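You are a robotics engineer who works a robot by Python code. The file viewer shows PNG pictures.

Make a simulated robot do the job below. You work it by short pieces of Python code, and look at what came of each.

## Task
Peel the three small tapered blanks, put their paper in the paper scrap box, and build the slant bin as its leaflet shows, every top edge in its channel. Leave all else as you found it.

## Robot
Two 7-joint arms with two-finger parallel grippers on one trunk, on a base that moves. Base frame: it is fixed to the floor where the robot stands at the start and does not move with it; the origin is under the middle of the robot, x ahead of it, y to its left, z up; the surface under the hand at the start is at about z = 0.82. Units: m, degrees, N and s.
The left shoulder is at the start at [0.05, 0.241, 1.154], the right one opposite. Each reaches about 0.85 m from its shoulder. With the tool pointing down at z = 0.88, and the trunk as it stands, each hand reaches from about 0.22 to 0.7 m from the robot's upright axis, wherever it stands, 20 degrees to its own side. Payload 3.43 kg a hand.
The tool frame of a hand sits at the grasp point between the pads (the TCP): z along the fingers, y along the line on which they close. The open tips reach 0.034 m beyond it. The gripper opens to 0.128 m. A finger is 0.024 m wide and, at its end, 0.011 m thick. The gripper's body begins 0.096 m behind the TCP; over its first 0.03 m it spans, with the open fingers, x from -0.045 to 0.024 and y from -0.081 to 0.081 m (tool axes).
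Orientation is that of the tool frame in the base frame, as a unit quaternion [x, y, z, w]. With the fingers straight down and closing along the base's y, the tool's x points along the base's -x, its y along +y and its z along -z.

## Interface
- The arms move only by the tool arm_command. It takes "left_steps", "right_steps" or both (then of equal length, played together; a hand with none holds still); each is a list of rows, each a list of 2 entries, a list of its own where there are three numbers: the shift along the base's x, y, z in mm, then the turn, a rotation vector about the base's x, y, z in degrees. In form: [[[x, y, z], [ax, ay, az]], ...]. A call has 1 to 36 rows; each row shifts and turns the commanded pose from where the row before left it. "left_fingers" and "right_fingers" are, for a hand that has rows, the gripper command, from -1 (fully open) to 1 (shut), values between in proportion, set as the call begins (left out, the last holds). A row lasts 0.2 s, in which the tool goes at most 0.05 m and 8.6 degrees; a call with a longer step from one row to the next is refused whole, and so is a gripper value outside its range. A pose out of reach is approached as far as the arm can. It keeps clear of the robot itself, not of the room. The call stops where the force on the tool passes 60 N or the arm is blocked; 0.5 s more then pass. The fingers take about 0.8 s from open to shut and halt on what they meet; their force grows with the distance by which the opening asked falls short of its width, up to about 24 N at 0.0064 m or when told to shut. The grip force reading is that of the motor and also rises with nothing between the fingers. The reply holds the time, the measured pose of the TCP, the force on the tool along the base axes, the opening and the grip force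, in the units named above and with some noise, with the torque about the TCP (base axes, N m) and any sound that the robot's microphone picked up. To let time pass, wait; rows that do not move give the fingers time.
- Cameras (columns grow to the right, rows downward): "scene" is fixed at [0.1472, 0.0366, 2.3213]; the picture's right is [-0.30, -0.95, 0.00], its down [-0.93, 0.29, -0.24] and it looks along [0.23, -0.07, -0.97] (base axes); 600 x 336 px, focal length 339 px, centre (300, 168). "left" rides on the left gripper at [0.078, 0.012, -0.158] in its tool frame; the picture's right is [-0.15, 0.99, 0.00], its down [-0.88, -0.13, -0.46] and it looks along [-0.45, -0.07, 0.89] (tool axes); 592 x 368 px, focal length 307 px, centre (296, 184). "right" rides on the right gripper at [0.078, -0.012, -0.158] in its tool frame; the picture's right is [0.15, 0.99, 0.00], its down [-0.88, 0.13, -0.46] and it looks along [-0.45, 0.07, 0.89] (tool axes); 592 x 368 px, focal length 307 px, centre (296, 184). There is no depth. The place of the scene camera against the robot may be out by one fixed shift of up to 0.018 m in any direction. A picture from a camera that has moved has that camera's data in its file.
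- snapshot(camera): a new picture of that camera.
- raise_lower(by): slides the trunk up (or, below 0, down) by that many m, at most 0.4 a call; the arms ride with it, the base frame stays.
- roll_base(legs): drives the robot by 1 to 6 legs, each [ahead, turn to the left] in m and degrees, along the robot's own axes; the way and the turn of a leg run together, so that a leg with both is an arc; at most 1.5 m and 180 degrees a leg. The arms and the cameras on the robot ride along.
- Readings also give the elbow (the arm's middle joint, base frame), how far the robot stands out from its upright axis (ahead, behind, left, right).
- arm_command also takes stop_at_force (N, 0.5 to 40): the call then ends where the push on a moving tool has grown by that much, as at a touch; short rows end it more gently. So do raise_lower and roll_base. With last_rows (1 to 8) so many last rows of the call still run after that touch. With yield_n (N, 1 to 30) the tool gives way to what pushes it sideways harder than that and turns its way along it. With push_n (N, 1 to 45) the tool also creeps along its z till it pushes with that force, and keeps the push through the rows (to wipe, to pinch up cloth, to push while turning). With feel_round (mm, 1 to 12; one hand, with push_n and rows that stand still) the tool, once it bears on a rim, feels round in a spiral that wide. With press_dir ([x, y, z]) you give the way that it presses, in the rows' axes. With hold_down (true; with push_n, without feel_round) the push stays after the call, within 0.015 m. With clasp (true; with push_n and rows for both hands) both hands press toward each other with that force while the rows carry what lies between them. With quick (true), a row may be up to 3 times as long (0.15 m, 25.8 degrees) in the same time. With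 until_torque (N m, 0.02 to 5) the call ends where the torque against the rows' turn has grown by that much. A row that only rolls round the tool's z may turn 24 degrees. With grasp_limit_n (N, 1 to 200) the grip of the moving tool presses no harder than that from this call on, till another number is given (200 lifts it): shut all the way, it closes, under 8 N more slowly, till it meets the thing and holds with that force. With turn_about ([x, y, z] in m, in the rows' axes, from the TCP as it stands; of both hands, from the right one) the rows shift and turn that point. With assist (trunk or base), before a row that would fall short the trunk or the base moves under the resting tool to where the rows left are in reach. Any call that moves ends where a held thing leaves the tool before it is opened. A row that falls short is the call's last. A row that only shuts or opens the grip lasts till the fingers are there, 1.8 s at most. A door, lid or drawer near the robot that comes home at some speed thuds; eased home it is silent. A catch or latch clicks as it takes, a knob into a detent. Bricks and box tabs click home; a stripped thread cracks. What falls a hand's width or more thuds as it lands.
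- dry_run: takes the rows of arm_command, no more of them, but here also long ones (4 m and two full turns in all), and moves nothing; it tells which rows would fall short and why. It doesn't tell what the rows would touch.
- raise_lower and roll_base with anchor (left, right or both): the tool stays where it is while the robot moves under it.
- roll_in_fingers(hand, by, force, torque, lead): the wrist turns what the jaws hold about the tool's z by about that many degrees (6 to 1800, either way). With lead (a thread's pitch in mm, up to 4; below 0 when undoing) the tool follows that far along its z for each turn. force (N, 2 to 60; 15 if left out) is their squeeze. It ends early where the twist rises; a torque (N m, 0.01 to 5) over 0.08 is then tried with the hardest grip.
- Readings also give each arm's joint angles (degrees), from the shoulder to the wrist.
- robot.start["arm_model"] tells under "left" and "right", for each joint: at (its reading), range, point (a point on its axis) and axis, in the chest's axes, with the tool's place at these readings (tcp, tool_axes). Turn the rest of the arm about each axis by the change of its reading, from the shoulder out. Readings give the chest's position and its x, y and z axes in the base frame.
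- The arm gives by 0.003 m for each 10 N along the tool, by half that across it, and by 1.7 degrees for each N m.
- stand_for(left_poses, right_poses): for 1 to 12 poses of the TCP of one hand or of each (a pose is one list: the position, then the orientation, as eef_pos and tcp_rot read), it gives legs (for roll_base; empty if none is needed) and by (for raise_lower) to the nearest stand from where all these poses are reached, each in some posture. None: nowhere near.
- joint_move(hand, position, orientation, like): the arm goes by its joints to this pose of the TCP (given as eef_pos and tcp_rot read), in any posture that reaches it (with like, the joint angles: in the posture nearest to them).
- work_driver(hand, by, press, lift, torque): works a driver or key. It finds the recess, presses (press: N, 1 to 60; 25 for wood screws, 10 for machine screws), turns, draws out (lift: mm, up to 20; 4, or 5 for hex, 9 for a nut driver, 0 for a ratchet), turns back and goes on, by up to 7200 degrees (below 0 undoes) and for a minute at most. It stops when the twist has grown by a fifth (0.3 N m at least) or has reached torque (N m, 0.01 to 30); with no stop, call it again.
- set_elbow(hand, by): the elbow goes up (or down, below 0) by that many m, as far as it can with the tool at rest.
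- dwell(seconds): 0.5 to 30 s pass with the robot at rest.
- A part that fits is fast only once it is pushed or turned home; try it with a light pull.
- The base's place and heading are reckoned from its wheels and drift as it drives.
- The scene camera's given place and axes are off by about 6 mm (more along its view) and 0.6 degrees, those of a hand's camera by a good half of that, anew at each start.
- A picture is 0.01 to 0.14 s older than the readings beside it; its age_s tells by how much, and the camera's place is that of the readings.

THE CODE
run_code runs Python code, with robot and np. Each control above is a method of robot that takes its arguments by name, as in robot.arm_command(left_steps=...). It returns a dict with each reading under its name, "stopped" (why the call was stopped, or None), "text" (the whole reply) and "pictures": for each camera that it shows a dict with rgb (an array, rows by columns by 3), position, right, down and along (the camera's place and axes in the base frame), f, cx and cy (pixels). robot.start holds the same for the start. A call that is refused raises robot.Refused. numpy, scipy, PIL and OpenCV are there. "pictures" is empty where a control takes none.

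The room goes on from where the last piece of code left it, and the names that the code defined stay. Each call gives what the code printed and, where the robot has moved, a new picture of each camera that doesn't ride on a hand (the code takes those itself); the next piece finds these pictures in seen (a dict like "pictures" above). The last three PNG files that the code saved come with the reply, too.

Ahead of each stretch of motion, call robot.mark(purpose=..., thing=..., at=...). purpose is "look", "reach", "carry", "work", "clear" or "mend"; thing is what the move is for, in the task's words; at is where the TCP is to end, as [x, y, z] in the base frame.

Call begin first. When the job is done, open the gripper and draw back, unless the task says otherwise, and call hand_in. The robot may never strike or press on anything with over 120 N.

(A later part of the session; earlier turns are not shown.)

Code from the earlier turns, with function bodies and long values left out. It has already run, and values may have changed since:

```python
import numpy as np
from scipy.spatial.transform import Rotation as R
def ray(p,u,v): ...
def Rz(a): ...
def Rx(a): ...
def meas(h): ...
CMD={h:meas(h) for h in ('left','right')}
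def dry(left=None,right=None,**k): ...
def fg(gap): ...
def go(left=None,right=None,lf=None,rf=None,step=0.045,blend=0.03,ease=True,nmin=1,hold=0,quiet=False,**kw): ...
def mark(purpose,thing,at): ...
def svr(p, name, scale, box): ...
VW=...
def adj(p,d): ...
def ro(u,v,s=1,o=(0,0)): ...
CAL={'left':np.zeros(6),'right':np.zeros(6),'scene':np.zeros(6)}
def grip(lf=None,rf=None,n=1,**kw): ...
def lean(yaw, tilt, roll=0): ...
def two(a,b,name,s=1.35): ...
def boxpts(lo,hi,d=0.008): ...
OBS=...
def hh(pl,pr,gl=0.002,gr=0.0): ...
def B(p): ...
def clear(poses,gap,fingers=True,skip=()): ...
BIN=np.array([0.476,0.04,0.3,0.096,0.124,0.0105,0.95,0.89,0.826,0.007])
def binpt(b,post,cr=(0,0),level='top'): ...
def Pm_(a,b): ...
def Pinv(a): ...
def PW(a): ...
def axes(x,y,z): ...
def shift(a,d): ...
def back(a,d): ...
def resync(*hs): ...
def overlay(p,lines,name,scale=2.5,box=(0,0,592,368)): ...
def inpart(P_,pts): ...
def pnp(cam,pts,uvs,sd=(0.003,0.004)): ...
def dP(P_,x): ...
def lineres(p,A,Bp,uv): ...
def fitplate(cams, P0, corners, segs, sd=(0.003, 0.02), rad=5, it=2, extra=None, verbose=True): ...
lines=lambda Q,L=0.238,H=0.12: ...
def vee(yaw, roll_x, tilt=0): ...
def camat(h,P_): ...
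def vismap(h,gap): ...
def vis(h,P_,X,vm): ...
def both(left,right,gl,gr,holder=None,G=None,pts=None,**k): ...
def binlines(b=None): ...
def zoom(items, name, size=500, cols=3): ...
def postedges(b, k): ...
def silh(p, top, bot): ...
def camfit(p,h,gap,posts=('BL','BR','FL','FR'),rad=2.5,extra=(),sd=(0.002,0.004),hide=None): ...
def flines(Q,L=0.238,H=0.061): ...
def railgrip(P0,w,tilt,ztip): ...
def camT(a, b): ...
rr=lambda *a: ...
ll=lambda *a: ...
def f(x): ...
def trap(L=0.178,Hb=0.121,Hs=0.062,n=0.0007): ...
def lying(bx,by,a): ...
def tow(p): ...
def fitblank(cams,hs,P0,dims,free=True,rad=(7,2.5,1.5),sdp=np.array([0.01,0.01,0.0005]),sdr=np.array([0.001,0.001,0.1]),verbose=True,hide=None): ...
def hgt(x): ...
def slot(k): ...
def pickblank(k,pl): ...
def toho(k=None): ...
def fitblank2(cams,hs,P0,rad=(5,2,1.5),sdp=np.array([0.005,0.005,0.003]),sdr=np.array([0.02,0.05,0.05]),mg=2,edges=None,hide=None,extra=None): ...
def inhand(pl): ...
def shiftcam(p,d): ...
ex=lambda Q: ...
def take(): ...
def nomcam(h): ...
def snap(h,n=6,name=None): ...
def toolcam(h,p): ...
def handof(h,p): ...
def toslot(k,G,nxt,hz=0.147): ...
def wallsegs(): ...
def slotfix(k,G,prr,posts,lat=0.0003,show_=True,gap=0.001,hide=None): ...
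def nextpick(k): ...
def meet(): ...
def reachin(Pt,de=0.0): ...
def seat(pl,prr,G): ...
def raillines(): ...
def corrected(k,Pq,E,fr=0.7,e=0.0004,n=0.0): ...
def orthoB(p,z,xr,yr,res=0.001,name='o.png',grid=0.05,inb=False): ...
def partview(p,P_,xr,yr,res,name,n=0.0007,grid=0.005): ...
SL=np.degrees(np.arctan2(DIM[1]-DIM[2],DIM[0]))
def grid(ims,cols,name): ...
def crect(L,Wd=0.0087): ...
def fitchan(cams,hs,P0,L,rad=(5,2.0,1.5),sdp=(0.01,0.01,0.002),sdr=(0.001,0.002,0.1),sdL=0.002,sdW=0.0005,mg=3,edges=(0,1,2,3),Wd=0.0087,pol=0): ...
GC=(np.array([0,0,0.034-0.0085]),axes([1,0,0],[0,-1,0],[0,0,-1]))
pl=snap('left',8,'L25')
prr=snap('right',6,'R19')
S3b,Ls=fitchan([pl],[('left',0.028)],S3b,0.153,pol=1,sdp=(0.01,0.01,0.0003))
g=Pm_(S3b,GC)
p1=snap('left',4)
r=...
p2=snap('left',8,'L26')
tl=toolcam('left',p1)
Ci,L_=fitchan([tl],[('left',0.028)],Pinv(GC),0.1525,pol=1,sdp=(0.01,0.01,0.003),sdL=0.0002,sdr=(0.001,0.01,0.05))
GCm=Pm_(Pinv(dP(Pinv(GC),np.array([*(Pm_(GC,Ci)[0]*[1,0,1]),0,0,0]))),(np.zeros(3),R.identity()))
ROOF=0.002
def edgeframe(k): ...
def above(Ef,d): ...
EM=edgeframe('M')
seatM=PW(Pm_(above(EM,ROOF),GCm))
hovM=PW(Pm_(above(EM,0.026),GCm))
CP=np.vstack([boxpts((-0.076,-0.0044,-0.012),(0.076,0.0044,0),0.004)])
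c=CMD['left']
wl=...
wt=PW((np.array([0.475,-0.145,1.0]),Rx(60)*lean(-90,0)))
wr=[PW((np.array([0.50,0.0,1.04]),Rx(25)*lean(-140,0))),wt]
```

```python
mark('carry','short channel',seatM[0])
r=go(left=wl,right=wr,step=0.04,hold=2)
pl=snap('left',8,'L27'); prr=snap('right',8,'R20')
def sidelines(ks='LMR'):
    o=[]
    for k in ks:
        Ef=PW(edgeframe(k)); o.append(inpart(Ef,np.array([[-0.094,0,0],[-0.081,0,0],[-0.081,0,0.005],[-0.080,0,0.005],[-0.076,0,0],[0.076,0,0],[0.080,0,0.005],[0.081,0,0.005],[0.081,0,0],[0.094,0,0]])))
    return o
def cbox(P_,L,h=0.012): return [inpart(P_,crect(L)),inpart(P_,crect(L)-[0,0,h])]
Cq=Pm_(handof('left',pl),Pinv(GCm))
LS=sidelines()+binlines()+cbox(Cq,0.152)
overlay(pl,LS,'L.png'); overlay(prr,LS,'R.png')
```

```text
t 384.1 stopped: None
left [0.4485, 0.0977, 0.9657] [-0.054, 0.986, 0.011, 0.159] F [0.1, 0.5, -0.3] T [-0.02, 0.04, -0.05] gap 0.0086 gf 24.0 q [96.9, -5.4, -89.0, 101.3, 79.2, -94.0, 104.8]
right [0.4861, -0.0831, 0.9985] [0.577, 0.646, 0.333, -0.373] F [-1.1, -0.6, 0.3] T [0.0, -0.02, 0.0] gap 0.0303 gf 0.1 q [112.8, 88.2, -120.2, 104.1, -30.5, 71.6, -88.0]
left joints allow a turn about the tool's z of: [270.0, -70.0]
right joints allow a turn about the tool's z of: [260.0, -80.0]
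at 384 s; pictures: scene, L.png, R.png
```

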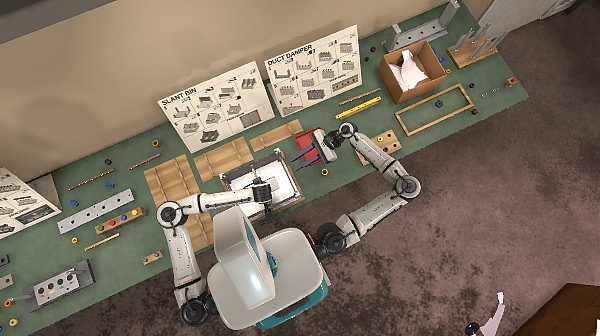

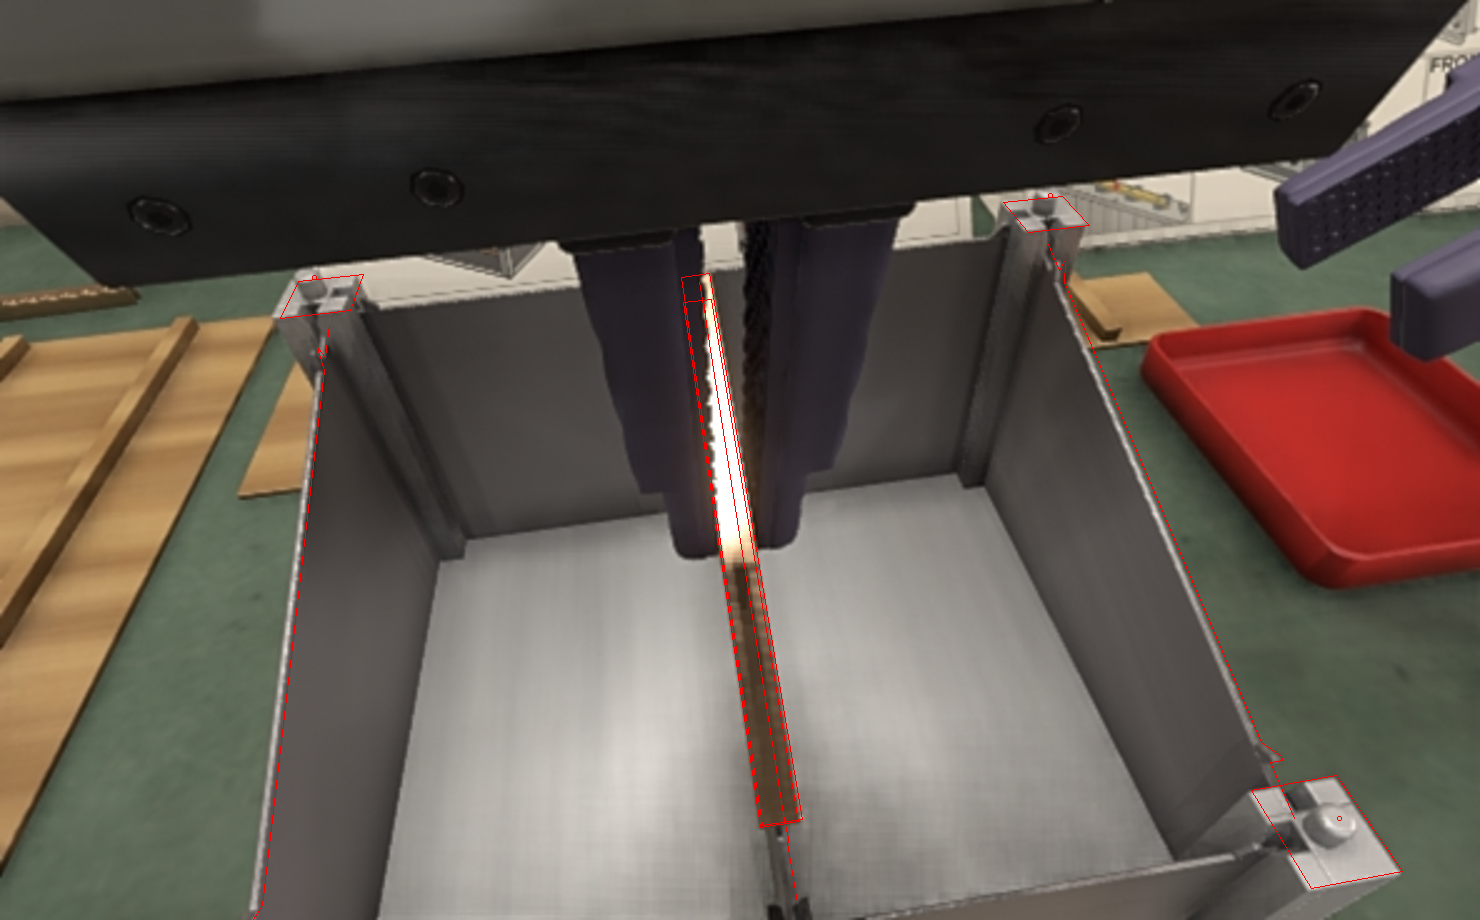

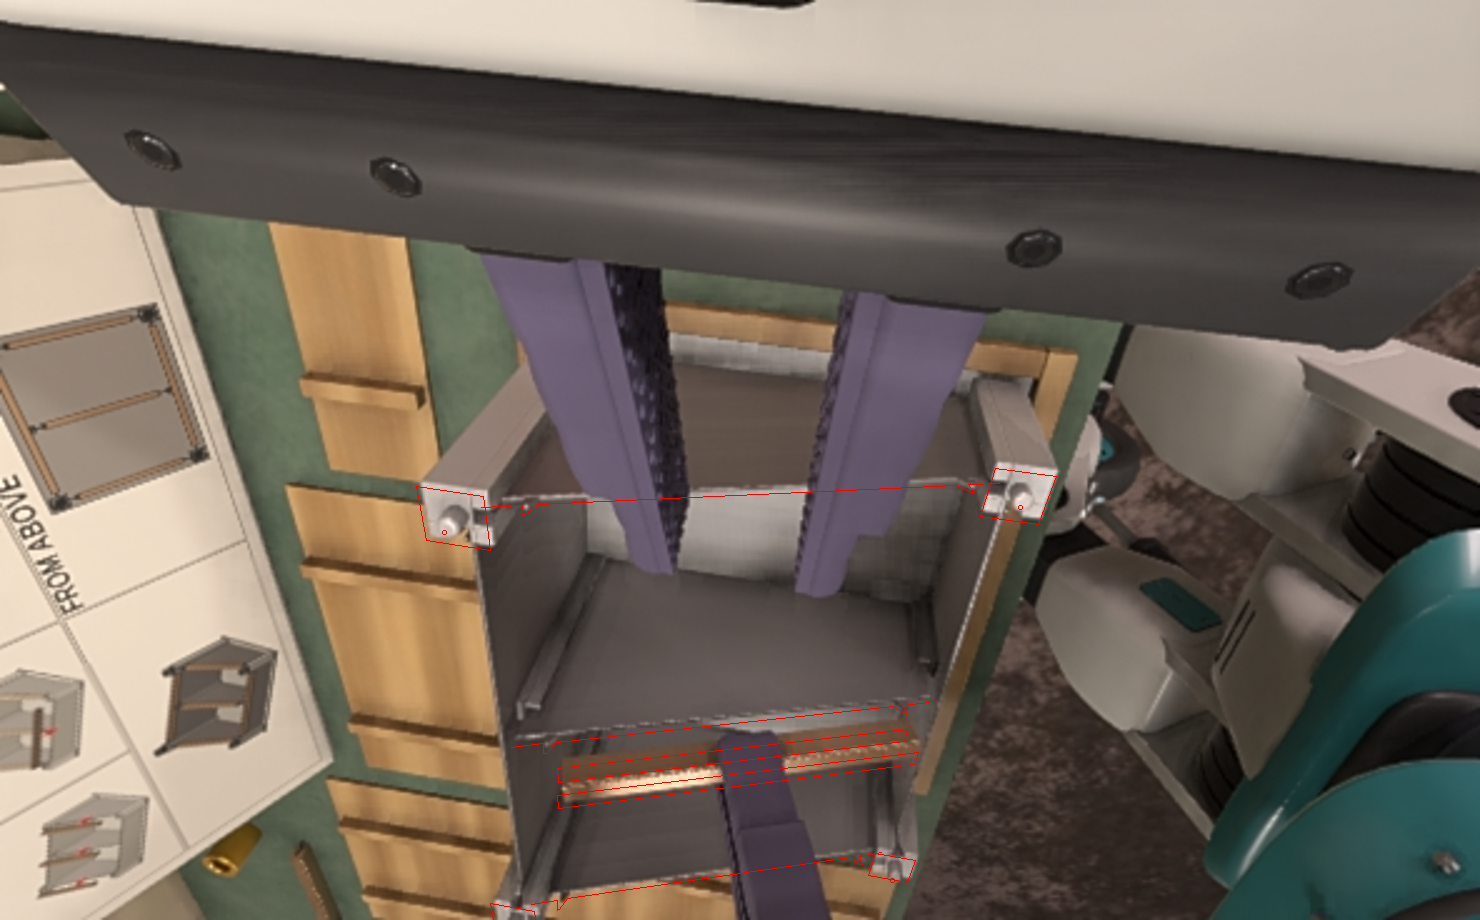

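```python
def topsegs(ks='LMR',walls=True):
    o=[]
    for k in ks:
        Ef=PW(edgeframe(k)); o.append((inpart(Ef,np.array([-0.07,0,0])),inpart(Ef,np.array([0.07,0,0]))))
    return o
cl=camfit(pl,'left',0.0086,posts=('BL','BR','FR'),rad=4.5)
cr=camfit(prr,'right',0.03,posts=('BR','FR','FL'),rad=4.5)
def chanfix(Ef,cl,G,h='left'):
    Cq=Pm_(handof(h,cl),Pinv(G)); E=Pm_(Pinv(PW(Ef)),Cq)
    print('channel in edge frame mm',(E[0]*1000).round(1),'rot',np.degrees(E[1].as_rotvec()).round(2)); return Cq,E
Cq,E=chanfix(EM,cl,GCm)
LS=sidelines()+binlines()+cbox(Cq,0.152)
lo=inpart(PW(EM),np.array([0.078,0,0.008])); hi=inpart(PW(EM),np.array([-0.078,0,0.008]))
zoom([(cl,lo,26,LS),(cr,lo,26,LS),(cr,hi,26,LS),(cl,lo,26,None),(cr,lo,26,None),(cr,hi,26,None)],'T.png')
```

```text
cam shift mm [ 2.  -2.  -1.2] rot [ 0.15 -0.08  0.22] n 37 mad px 0.12
cam shift mm [0.4 1.2 1.8] rot [0.02 0.03 0.2 ] n 73 mad px 0.15
channel in edge frame mm [ 0.2  0.3 24.6] rot [-0.27 -0.2  -0.11]
at 384 s; pictures: T.png
```

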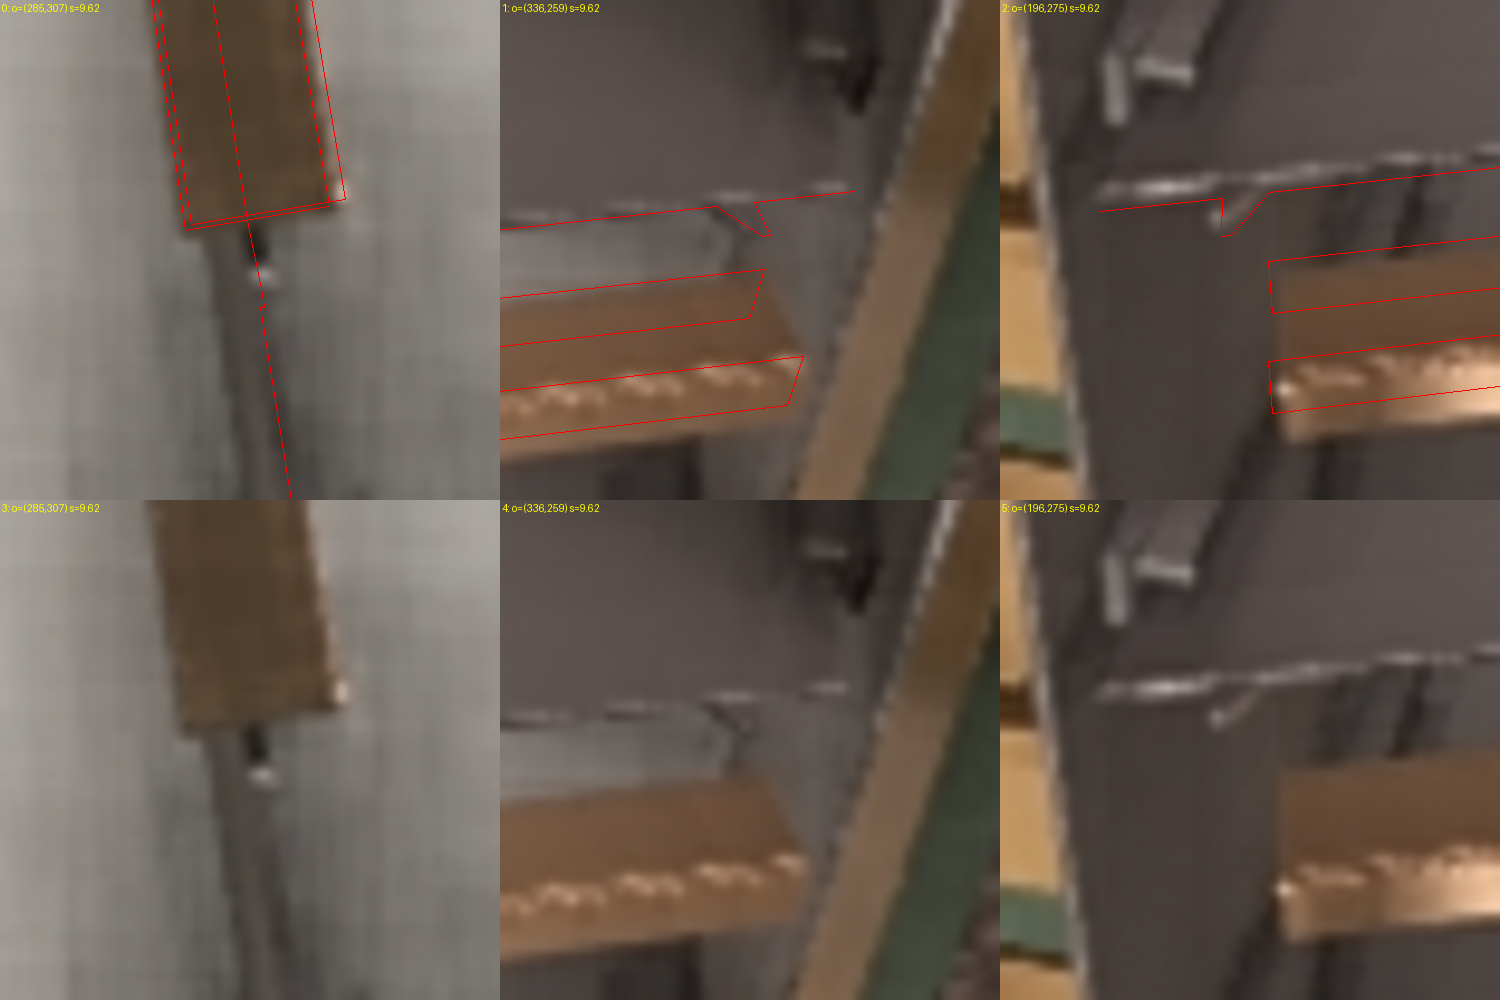

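```python
def chancorr(Ef,Cq,E,h='left',dx=0,dy=0,fr=0.7):
    want=Pm_(PW(Ef),(np.array([dx,dy,E[0][2]]),R.from_rotvec(E[1].as_rotvec()*(1-fr))))
    return Pm_(Pm_(want,Pinv(Cq)),CMD[h])
c=chancorr(EM,Cq,E,dx=-0.0021); print((c[0]-CMD['left'][0])*1000)
nrm=PW(EM)[1].apply([0,0,1])
mark('work','short channel',seatM[0])
r=go(left=[shift(c,-0.006*nrm),shift(c,-0.028*nrm)],step=0.004,blend=0.002,ease=False,stop_at_force=10)
pl=snap('left',6); p2=snap('right',8)
cl=camfit(pl,'left',0.0086,posts=('BL','BR','FR'),rad=4.5); cr=camfit(p2,'right',0.03,posts=('BR','FR','FL'),rad=4.5)
Cq,E=chanfix(EM,cl,GCm)
LS=sidelines()+cbox(Cq,0.152)
zoom([(cl,lo,26,LS),(cr,lo,26,LS),(cr,hi,26,LS),(cl,lo,26,None),(cr,lo,26,None),(cr,hi,26,None)],'T.png')
```

```text
[2.0344 0.5673 0.6858]
t 386.2 stopped: None
left [0.4579, 0.0978, 0.9409] [-0.053, 0.986, 0.007, 0.158] F [-0.5, 1.0, 4.3] T [-0.01, 0.19, -0.01] gap 0.0087 gf 24.1 q [94.4, -4.9, -91.7, 100.3, 76.2, -91.5, 103.8]
left joints allow a turn about the tool's z of: [270.0, -80.0]
heard: snap
cam shift mm [ 0.1 -2.  -2.2] rot [0.09 0.02 0.13] n 23 mad px 0.18
cam shift mm [0.8 1.5 1.9] rot [-0.03 -0.05  0.2 ] n 75 mad px 0.12
channel in edge frame mm [-1.5  1.2 -1.9] rot [-0.06 -0.05 -0.08]
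at 386 s; pictures: scene, T.png
```

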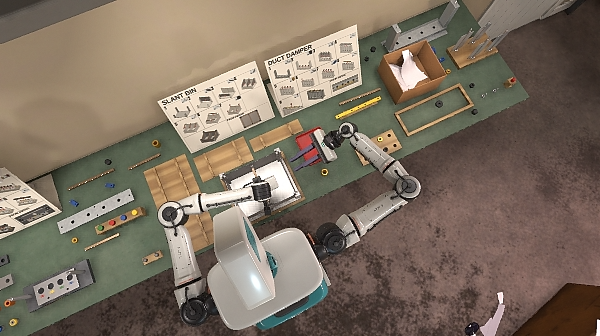

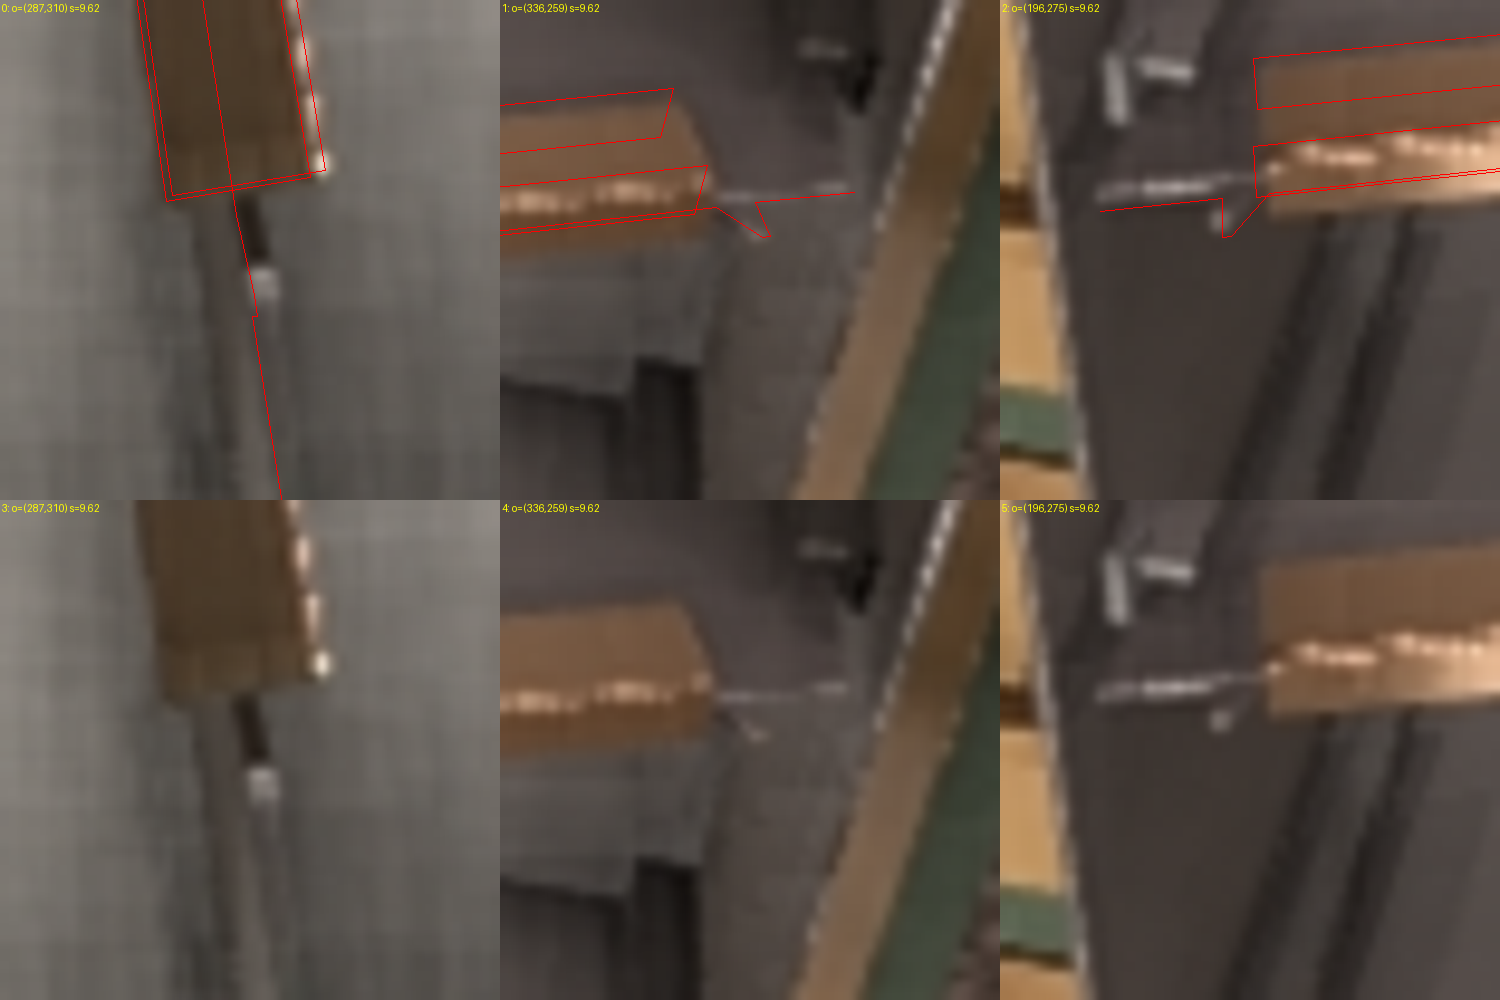

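```python
m0=meas('left')
r=go(left=[shift(CMD['left'],-0.003*nrm)],step=0.003,ease=False,hold=2)
print('moved along normal mm',(meas('left')[0]-m0[0])@nrm*1000)
p3=snap('right',8); cr3=dict(cr,rgb=p3['rgb'])
zoom([(cr,lo,26,None),(cr,hi,26,None),(cr3,lo,26,None),(cr3,hi,26,None)],'T.png',size=390,cols=4)
```

```text
t 387.1 stopped: None
left [0.4578, 0.0979, 0.9408] [-0.053, 0.986, 0.007, 0.159] F [-2.8, 0.4, 8.1] T [0.03, 0.13, -0.06] gap 0.0086 gf 23.9 q [94.3, -4.9, -91.7, 100.4, 76.0, -91.4, 103.8]
left joints allow a turn about the tool's z of: [270.0, -80.0]
moved along normal mm -0.06715661588390563
at 387 s; pictures: scene, T.png
```

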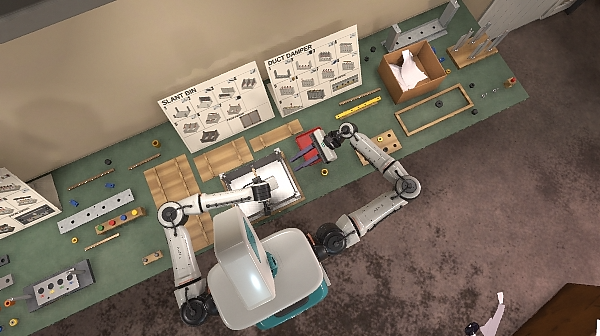

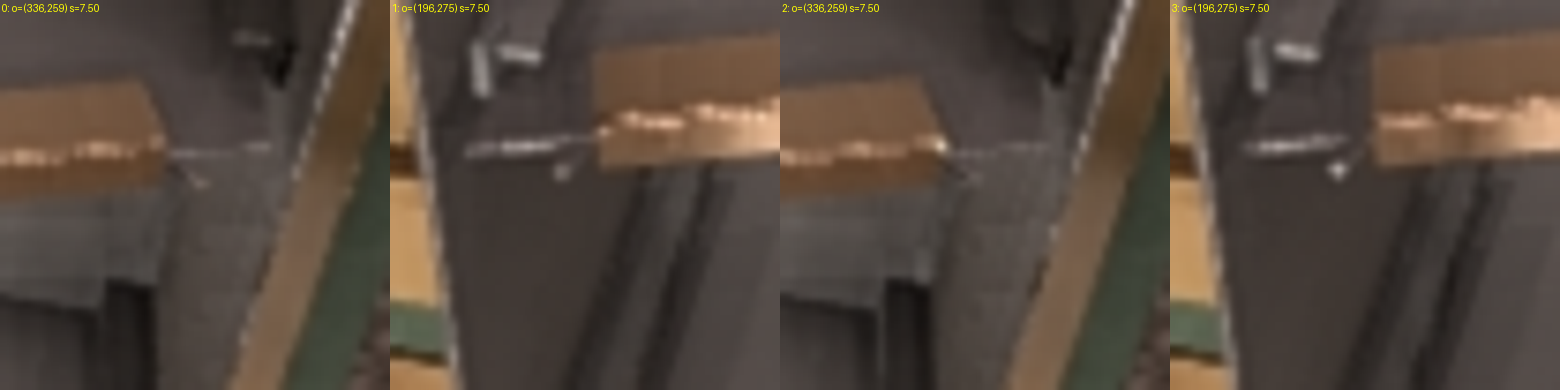

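```python
OBS['rack']=((0.586,0.55,0.82),(0.625,0.746,0.887))
S2=PW((np.array([0.5605,0.748,0.834]),Rz(89.7)))
GC2=shift(GC,[0.018,0,0]); g=Pm_(S2,GC2)
mark('clear','short channel',CMD['left'][0]+0.04*nrm)
r=grip(lf=fg(0.021),n=1)
c=CMD['left']; pg=shift(g,[0,0,0.04])
wl=[shift(c,0.06*nrm),PW((np.array([0.47,0.16,1.03]),lean(-10,14))),PW((np.array([0.53,0.55,1.0]),lean(-65,3))),shift(g,[0,0,0.10]),pg]
both(wl,None,0.021,0.03); print(clear([g],0.021))
mark('reach','short channel',g[0])
r=go(left=wl,hold=1)
pl=snap('left',8,'L28')
S2,Ls=fitchan([pl],[('left',0.021)],S2,0.153,pol=1,sdp=(0.01,0.01,0.001),sdL=0.0003)
overlay(pl,[inpart(S2,crect(Ls))],'L.png'); print(B(S2[0]))
```

```text
t 388.3 stopped: None
left [0.4587, 0.0977, 0.9407] [-0.053, 0.986, 0.008, 0.159] F [-0.8, 0.8, 0.7] T [-0.01, -0.02, 0.03] gap 0.0214 gf 0.1 q [94.4, -5.0, -91.7, 100.1, 76.0, -91.5, 103.7]
left joints allow a turn about the tool's z of: [270.0, -80.0]
21 hands [0.088, 0.12, 0.16, 0.2, 0.239, 0.273, 0.308, 0.346, 0.385, 0.427, 0.469, 0.513, 0.558, 0.603, 0.648, 0.694, 0.74, 0.787, 0.825, 0.827, 0.826]
left {'rack': 0.009, 'sideM': 0.003, 'sideL': 0.034} right {'sideR': 0.038}
{'bench': 0.005, 'rack': 0.007}
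t 393.1 stopped: None
left [0.4663, 0.8305, 0.8985] [0.668, 0.744, 0.002, -0.001] F [0.2, -1.1, -0.6] T [0.02, -0.01, 0.01] gap 0.0214 gf 0.0 q [78.4, 65.0, -74.6, 48.1, 83.0, -90.2, -109.0]
left joints allow a turn about the tool's z of: [60.0, -280.0]
d [ 0.6 -0.8 -0.6] [ 0.   -0.01 -0.39] L 0.1529 W 0.0087 [(0, 12, -0.0, 0.2), (1, 3, -0.0, 0.1), (2, 24, 0.0, 0.1), (3, 3, -0.1, 0.1)]
[0.5613 0.7486 0.8334]
at 393 s; pictures: scene, L.png
```

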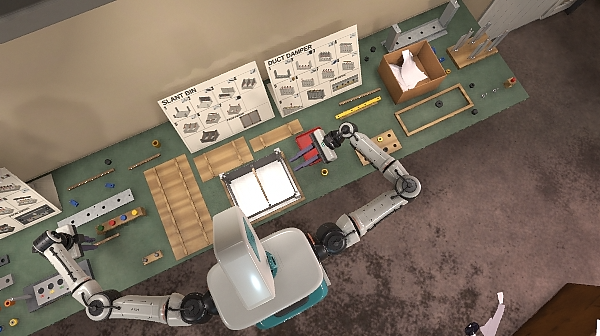

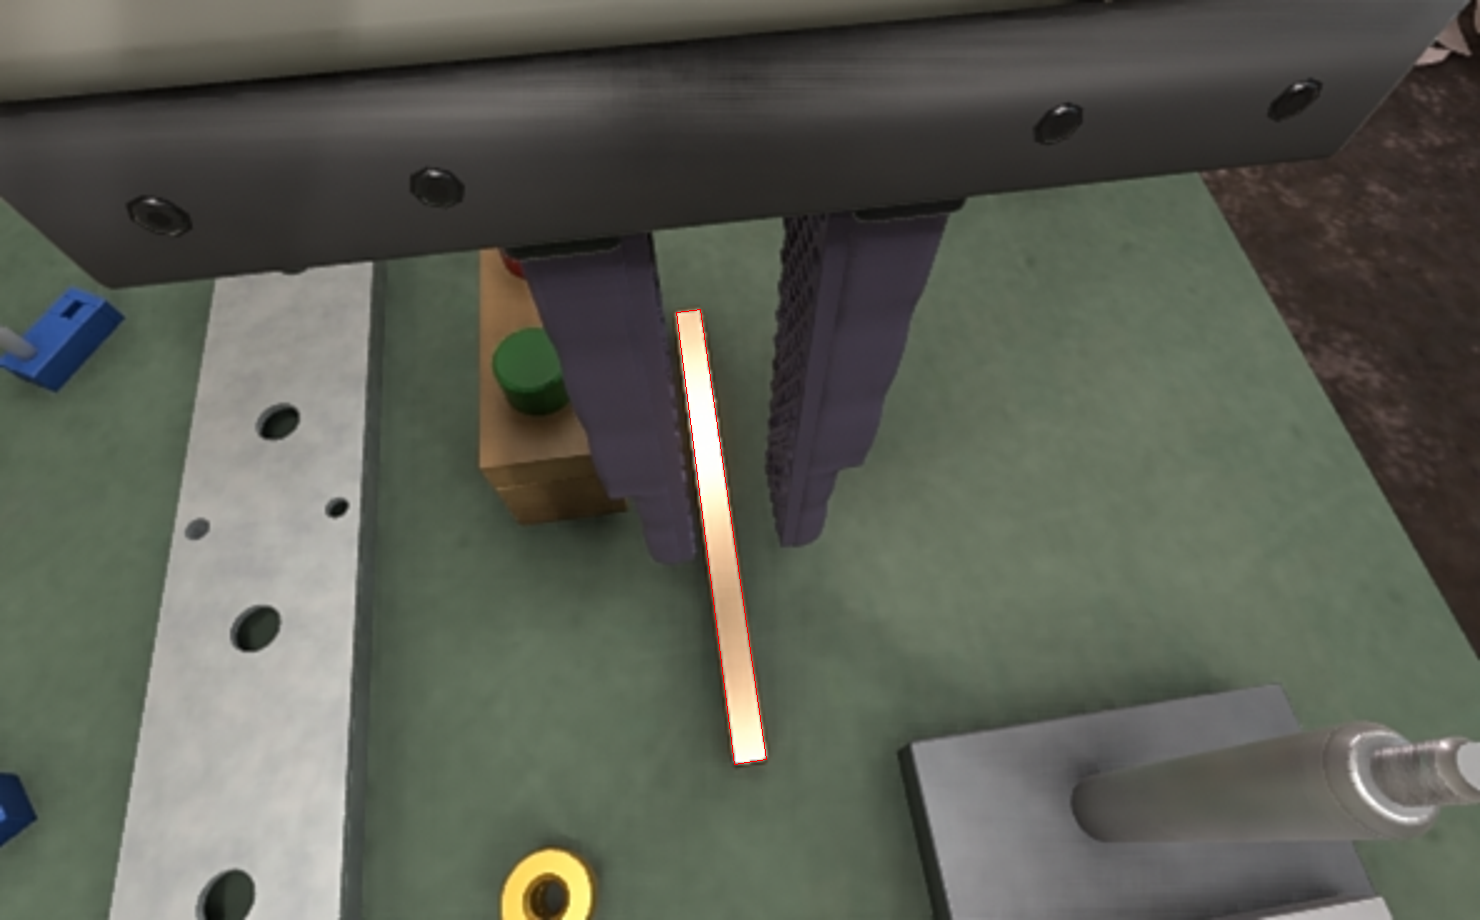

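```python
def grabchan(h,S,G,gap,L=0.1525):
    resync(h); g=Pm_(S,G)
    r=go(**{h:[g]},step=0.02,stop_at_force=3.5)
    p1=snap(h,6)
    if r['stopped']:
        svr(p1,'L.png',2.5,(0,0,592,368)); return None
    Ci,L_=fitchan([toolcam(h,p1)],[(h,gap)],Pinv(G),L,pol=1,sdp=(0.01,0.01,0.003),sdL=0.0002,sdr=(0.001,0.005,0.05))
    d=Pm_(G,Ci)[0]; print('offset in fingers',d*1000)
    overlay(toolcam(h,p1),[inpart(Ci,crect(L))],'L.png',2)
    if abs(d[1])>0.004 or abs(d[0])>0.008: return None
    r=grip(**{h[0]+'f':1},n=1)
    return Pinv(dP(Pinv(G),np.array([d[0],0,d[2],0,0,0])))
GCm=grabchan('left',S2,GC2,0.021); print(GCm[0] if GCm else None)
```

```text
left cmd-meas mm [2.1 0.2 1. ] deg [-0.25  0.07 -0.01]
t 395.1 stopped: None
left [0.4701, 0.8321, 0.8593] [0.671, 0.742, 0.001, 0.0] F [-0.9, -0.6, 1.0] T [0.03, 0.0, 0.0] gap 0.0214 gf 0.1 q [73.8, 62.6, -74.2, 44.4, 83.9, -85.5, -111.0]
left joints allow a turn about the tool's z of: [60.0, -280.0]
d [-0.2  1.   0.2] [0.   0.07 0.04] L 0.1525 W 0.0088 [(0, 22, 0.1, 0.2), (1, 3, -0.0, 0.1), (2, 22, 0.0, 0.2)]
offset in fingers [-0.2239  0.9544  0.1626]
t 395.6 stopped: None
left [0.47, 0.8322, 0.8589] [0.671, 0.742, 0.001, 0.0] F [0.6, 0.4, -0.6] T [-0.01, 0.0, -0.01] gap 0.0082 gf 24.1 q [73.7, 62.9, -74.2, 44.6, 83.9, -85.4, -111.0]
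left joints allow a turn about the tool's z of: [60.0, -280.0]
[ 0.0182 -0.      0.0253]
at 396 s; pictures: scene, L.png
```

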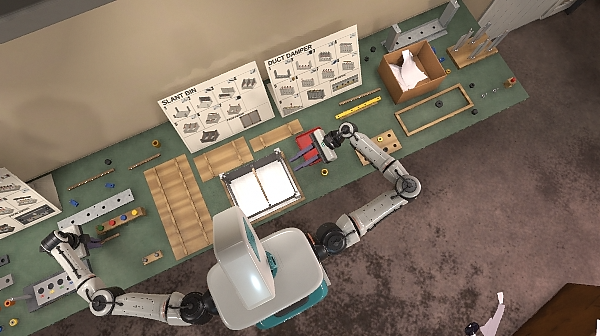

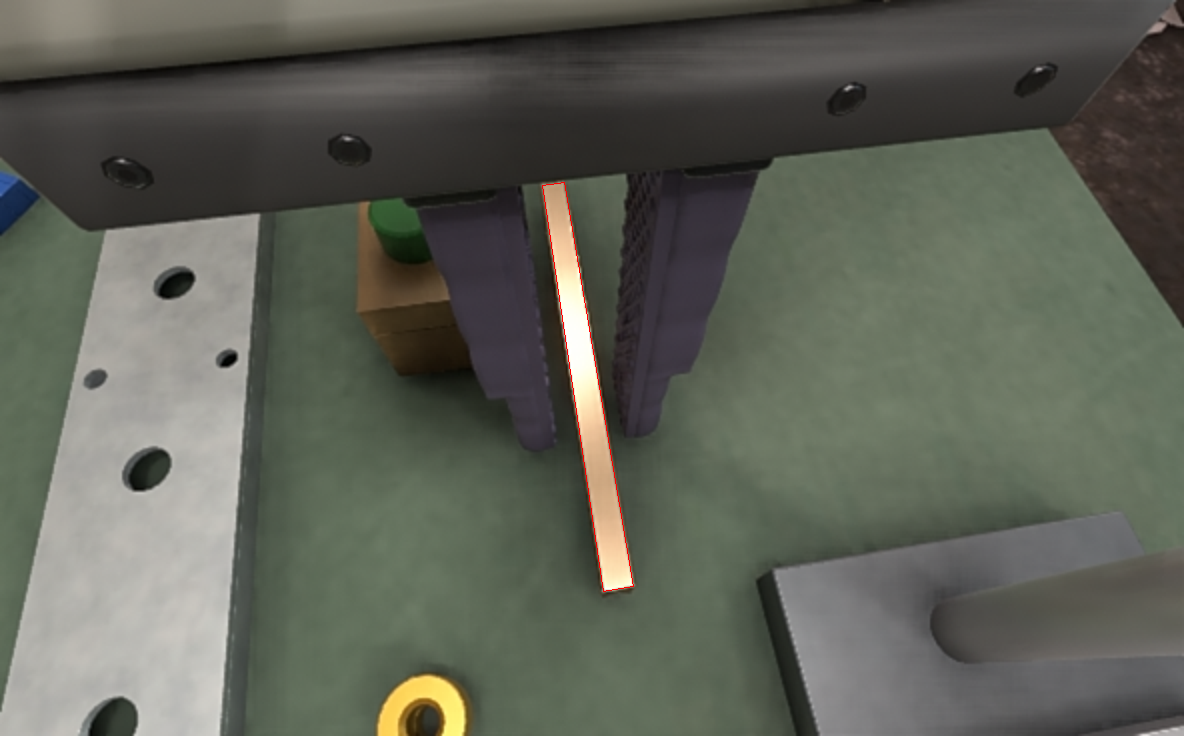

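```python
def edgeframe(k):
    S=slot(k); c,s_=np.cos(np.radians(SL)),np.sin(np.radians(SL))
    E0=Pm_(S,(np.array([-0.00025,hgt(0),0]),axes([-c,-s_,0],np.cross([-s_,c,0],[-c,-s_,0]),[-s_,c,0])))
    return Pm_(E0,(np.array([-0.0015,0,-0.0012]),R.identity()))
EL=edgeframe('L')
seatL=PW(Pm_(above(EL,0.0),GCm)); hovL=PW(Pm_(above(EL,0.027),GCm))
c=CMD['left']
wl=[shift(c,[0,0,0.1]),PW((np.array([0.52,0.52,1.01]),lean(-58,5))),PW((np.array([0.44,0.24,1.02]),lean(-8,16))),back(hovL,0.03),hovL]
both(wl,None,0.0086,0.03,'left',GCm,CP)
dry(left=wl+[seatL])
```

```text
19 hands [0.827, 0.828, 0.82, 0.777, 0.732, 0.686, 0.642, 0.599, 0.556, 0.513, 0.471, 0.431, 0.392, 0.355, 0.32, 0.281, 0.239, 0.208, 0.202]
part-other ['-', '-', '-', '-', '-', '-', '-', '-', '-', '-', '-', '-', '-', '-', '-', '-', '-', '-', '-'] part {'postFL': 0.01, 'postBL': 0.015, 'bench': 0.023, 'rack': 0.02, 'backwall': 0.023, 'frontwall': 0.022, 'sideL': 0.0}
left {'bench': 0.026, 'rack': 0.008, 'sideL': 0.002} right {'sideR': 0.038}
19 every row is in reach
at 396 s; pictures: scene
```

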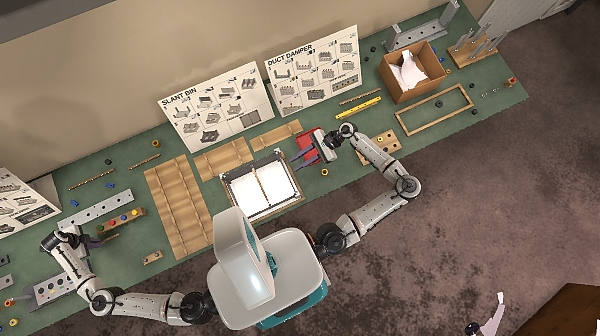

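```python
mark('carry','short channel',seatL[0])
r=go(left=wl,step=0.04,hold=2)
pl=snap('left',8,'L29'); prr=snap('right',8)
cl=camfit(pl,'left',0.0086,posts=('BL','BR','FL','FR'),rad=4.5); cr=camfit(prr,'right',0.03,posts=('BR','FR','FL'),rad=4.5)
Cq,E=chanfix(EL,cl,GCm)
LS=sidelines()+binlines()+cbox(Cq,0.152)
overlay(cl,LS,'L.png')
lo=inpart(PW(EL),np.array([0.078,0,0.008])); hi=inpart(PW(EL),np.array([-0.078,0,0.008]))
zoom([(cl,lo,26,LS),(cr,lo,26,LS),(cr,hi,26,LS),(cl,lo,26,None),(cr,lo,26,None),(cr,hi,26,None)],'T.png')
```

```text
t 400.3 stopped: None
left [0.4208, 0.2191, 0.9605] [-0.053, 0.986, 0.006, 0.16] F [-0.2, -0.2, -0.2] T [-0.02, 0.01, 0.0] gap 0.0081 gf 24.2 q [93.3, 17.8, -87.0, 125.7, 77.2, -96.3, 105.4]
left joints allow a turn about the tool's z of: [280.0, -70.0]
cam shift mm [-0.   0.   2.1] rot [-0.02 -0.05 -0.19] n 15 mad px 0.16
cam shift mm [0.8 0.3 0.9] rot [-0.05 -0.    0.24] n 75 mad px 0.15
channel in edge frame mm [-1.7 -0.3 30.6] rot [0.18 0.08 0.25]
at 400 s; pictures: scene, L.png, T.png
```

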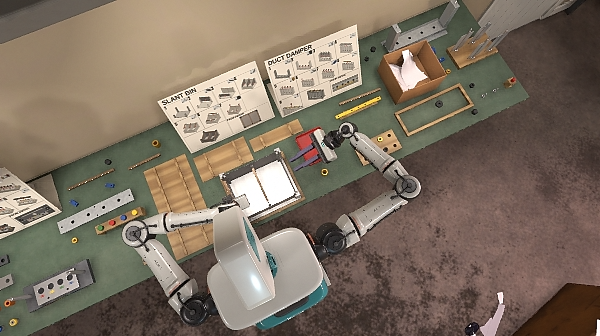

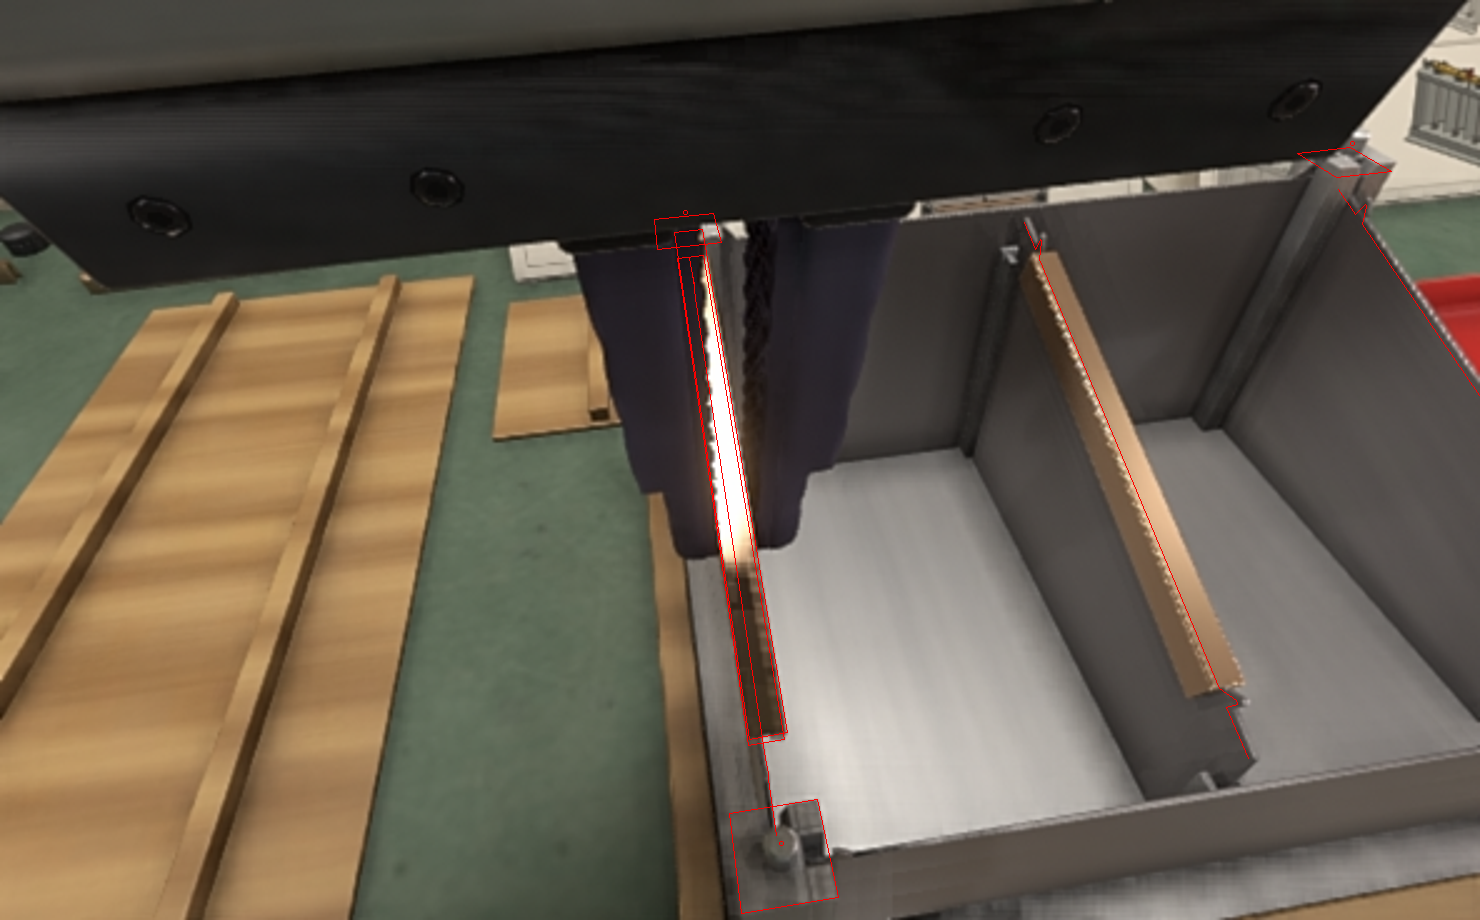

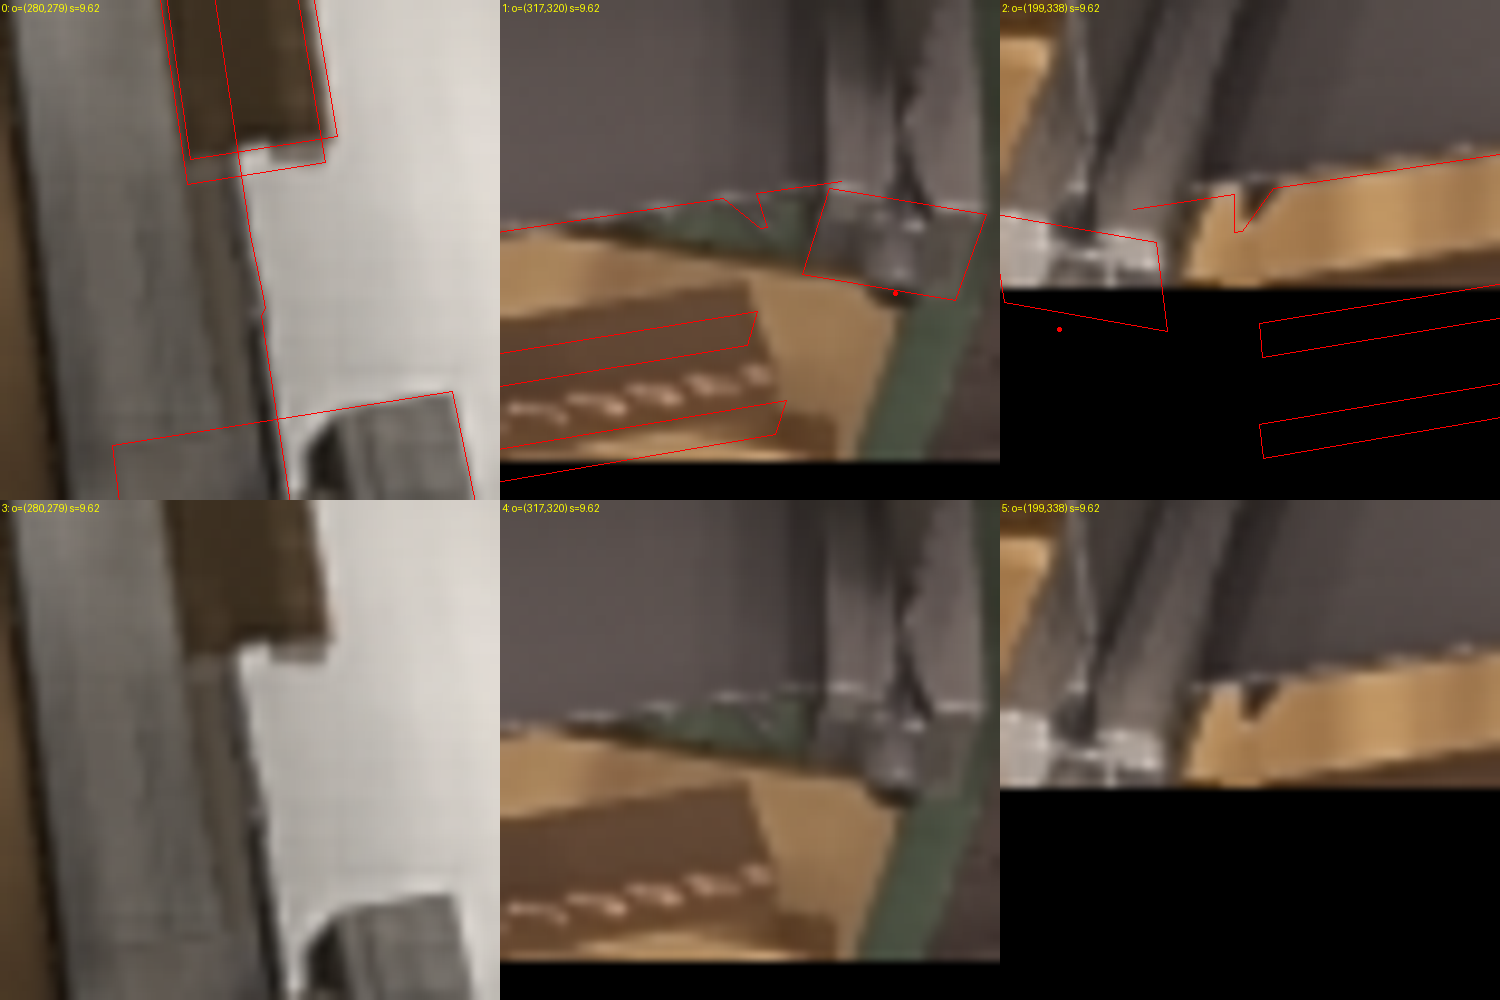

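```python
def inchan(h,p,G,uv,z):
    # point of the picture, on the plane z of the held channel's frame
    q=toolcam(h,p); o=G[0]+G[1].apply(q['position']); d=G[1].apply(ray(q,*uv)); return (o+d*(z-o[2])/d[2])*1000
print('end',inchan('left',pl,GCm,ro(258,144,9.62,(280,279)),0),'tooth',inchan('left',pl,GCm,ro(258,310,9.62,(280,279)),-0.022),'pin',inchan('left',pl,GCm,ro(781,845,2.5),-0.027+Pm_(Pinv(EL),(binpt(BIN,'FL',level='pin'),R.identity()))[0][2]),Pm_(Pinv(EL),(binpt(BIN,'FL',level='pin'),R.identity()))[0]*1000)
p27=adj(VW['L27'][1],CAL['left']); G0=(np.array([0.0004,0,0.0255]),GC[1])
print('first channel: end',inchan('left',p27,G0,ro(262,218,9.62,(285,307)),0),'tooth',inchan('left',p27,G0,ro(261,274,9.62,(285,307)),-0.021))
```

```text
end [75.718  -0.3279  0.    ] tooth [ 83.0388  -0.7536 -22.    ] pin [ 98.0663  -0.506  -10.2213] [95.9382 -0.     16.7787]
first channel: end [76.2598 -0.4278  0.    ] tooth [ 78.9257   0.1364 -21.    ]
at 400 s; pictures: none, as the robot has not moved
```

```python
nrm=PW(EL)[1].apply([0,0,1])
c=shift(CMD['left'],PW(EL)[1].apply([0.0023,-0.0004,0]))
mark('work','short channel',seatL[0])
r=go(left=[shift(c,-0.006*nrm),shift(c,-0.031*nrm)],step=0.004,blend=0.002,ease=False,stop_at_force=11,hold=1)
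print('travel',(meas('left')[0]-c[0])@nrm*1000)
pl=snap('left',6); p2=snap('right',8); cr=dict(cr,rgb=p2['rgb'])
zoom([(pl,lo,26,None),(cr,lo,26,None),(cr,hi,26,None)],'T.png')
```

```text
t 402.3 stopped: None
left [0.4275, 0.2191, 0.9349] [-0.054, 0.986, 0.007, 0.159] F [-3.5, 0.1, 9.7] T [0.09, 0.14, 0.03] gap 0.0082 gf 24.6 q [90.5, 18.1, -90.2, 124.7, 72.7, -94.3, 104.6]
left joints allow a turn about the tool's z of: [280.0, -70.0]
heard: snap
travel -26.410281264207807
at 402 s; pictures: scene, T.png
```

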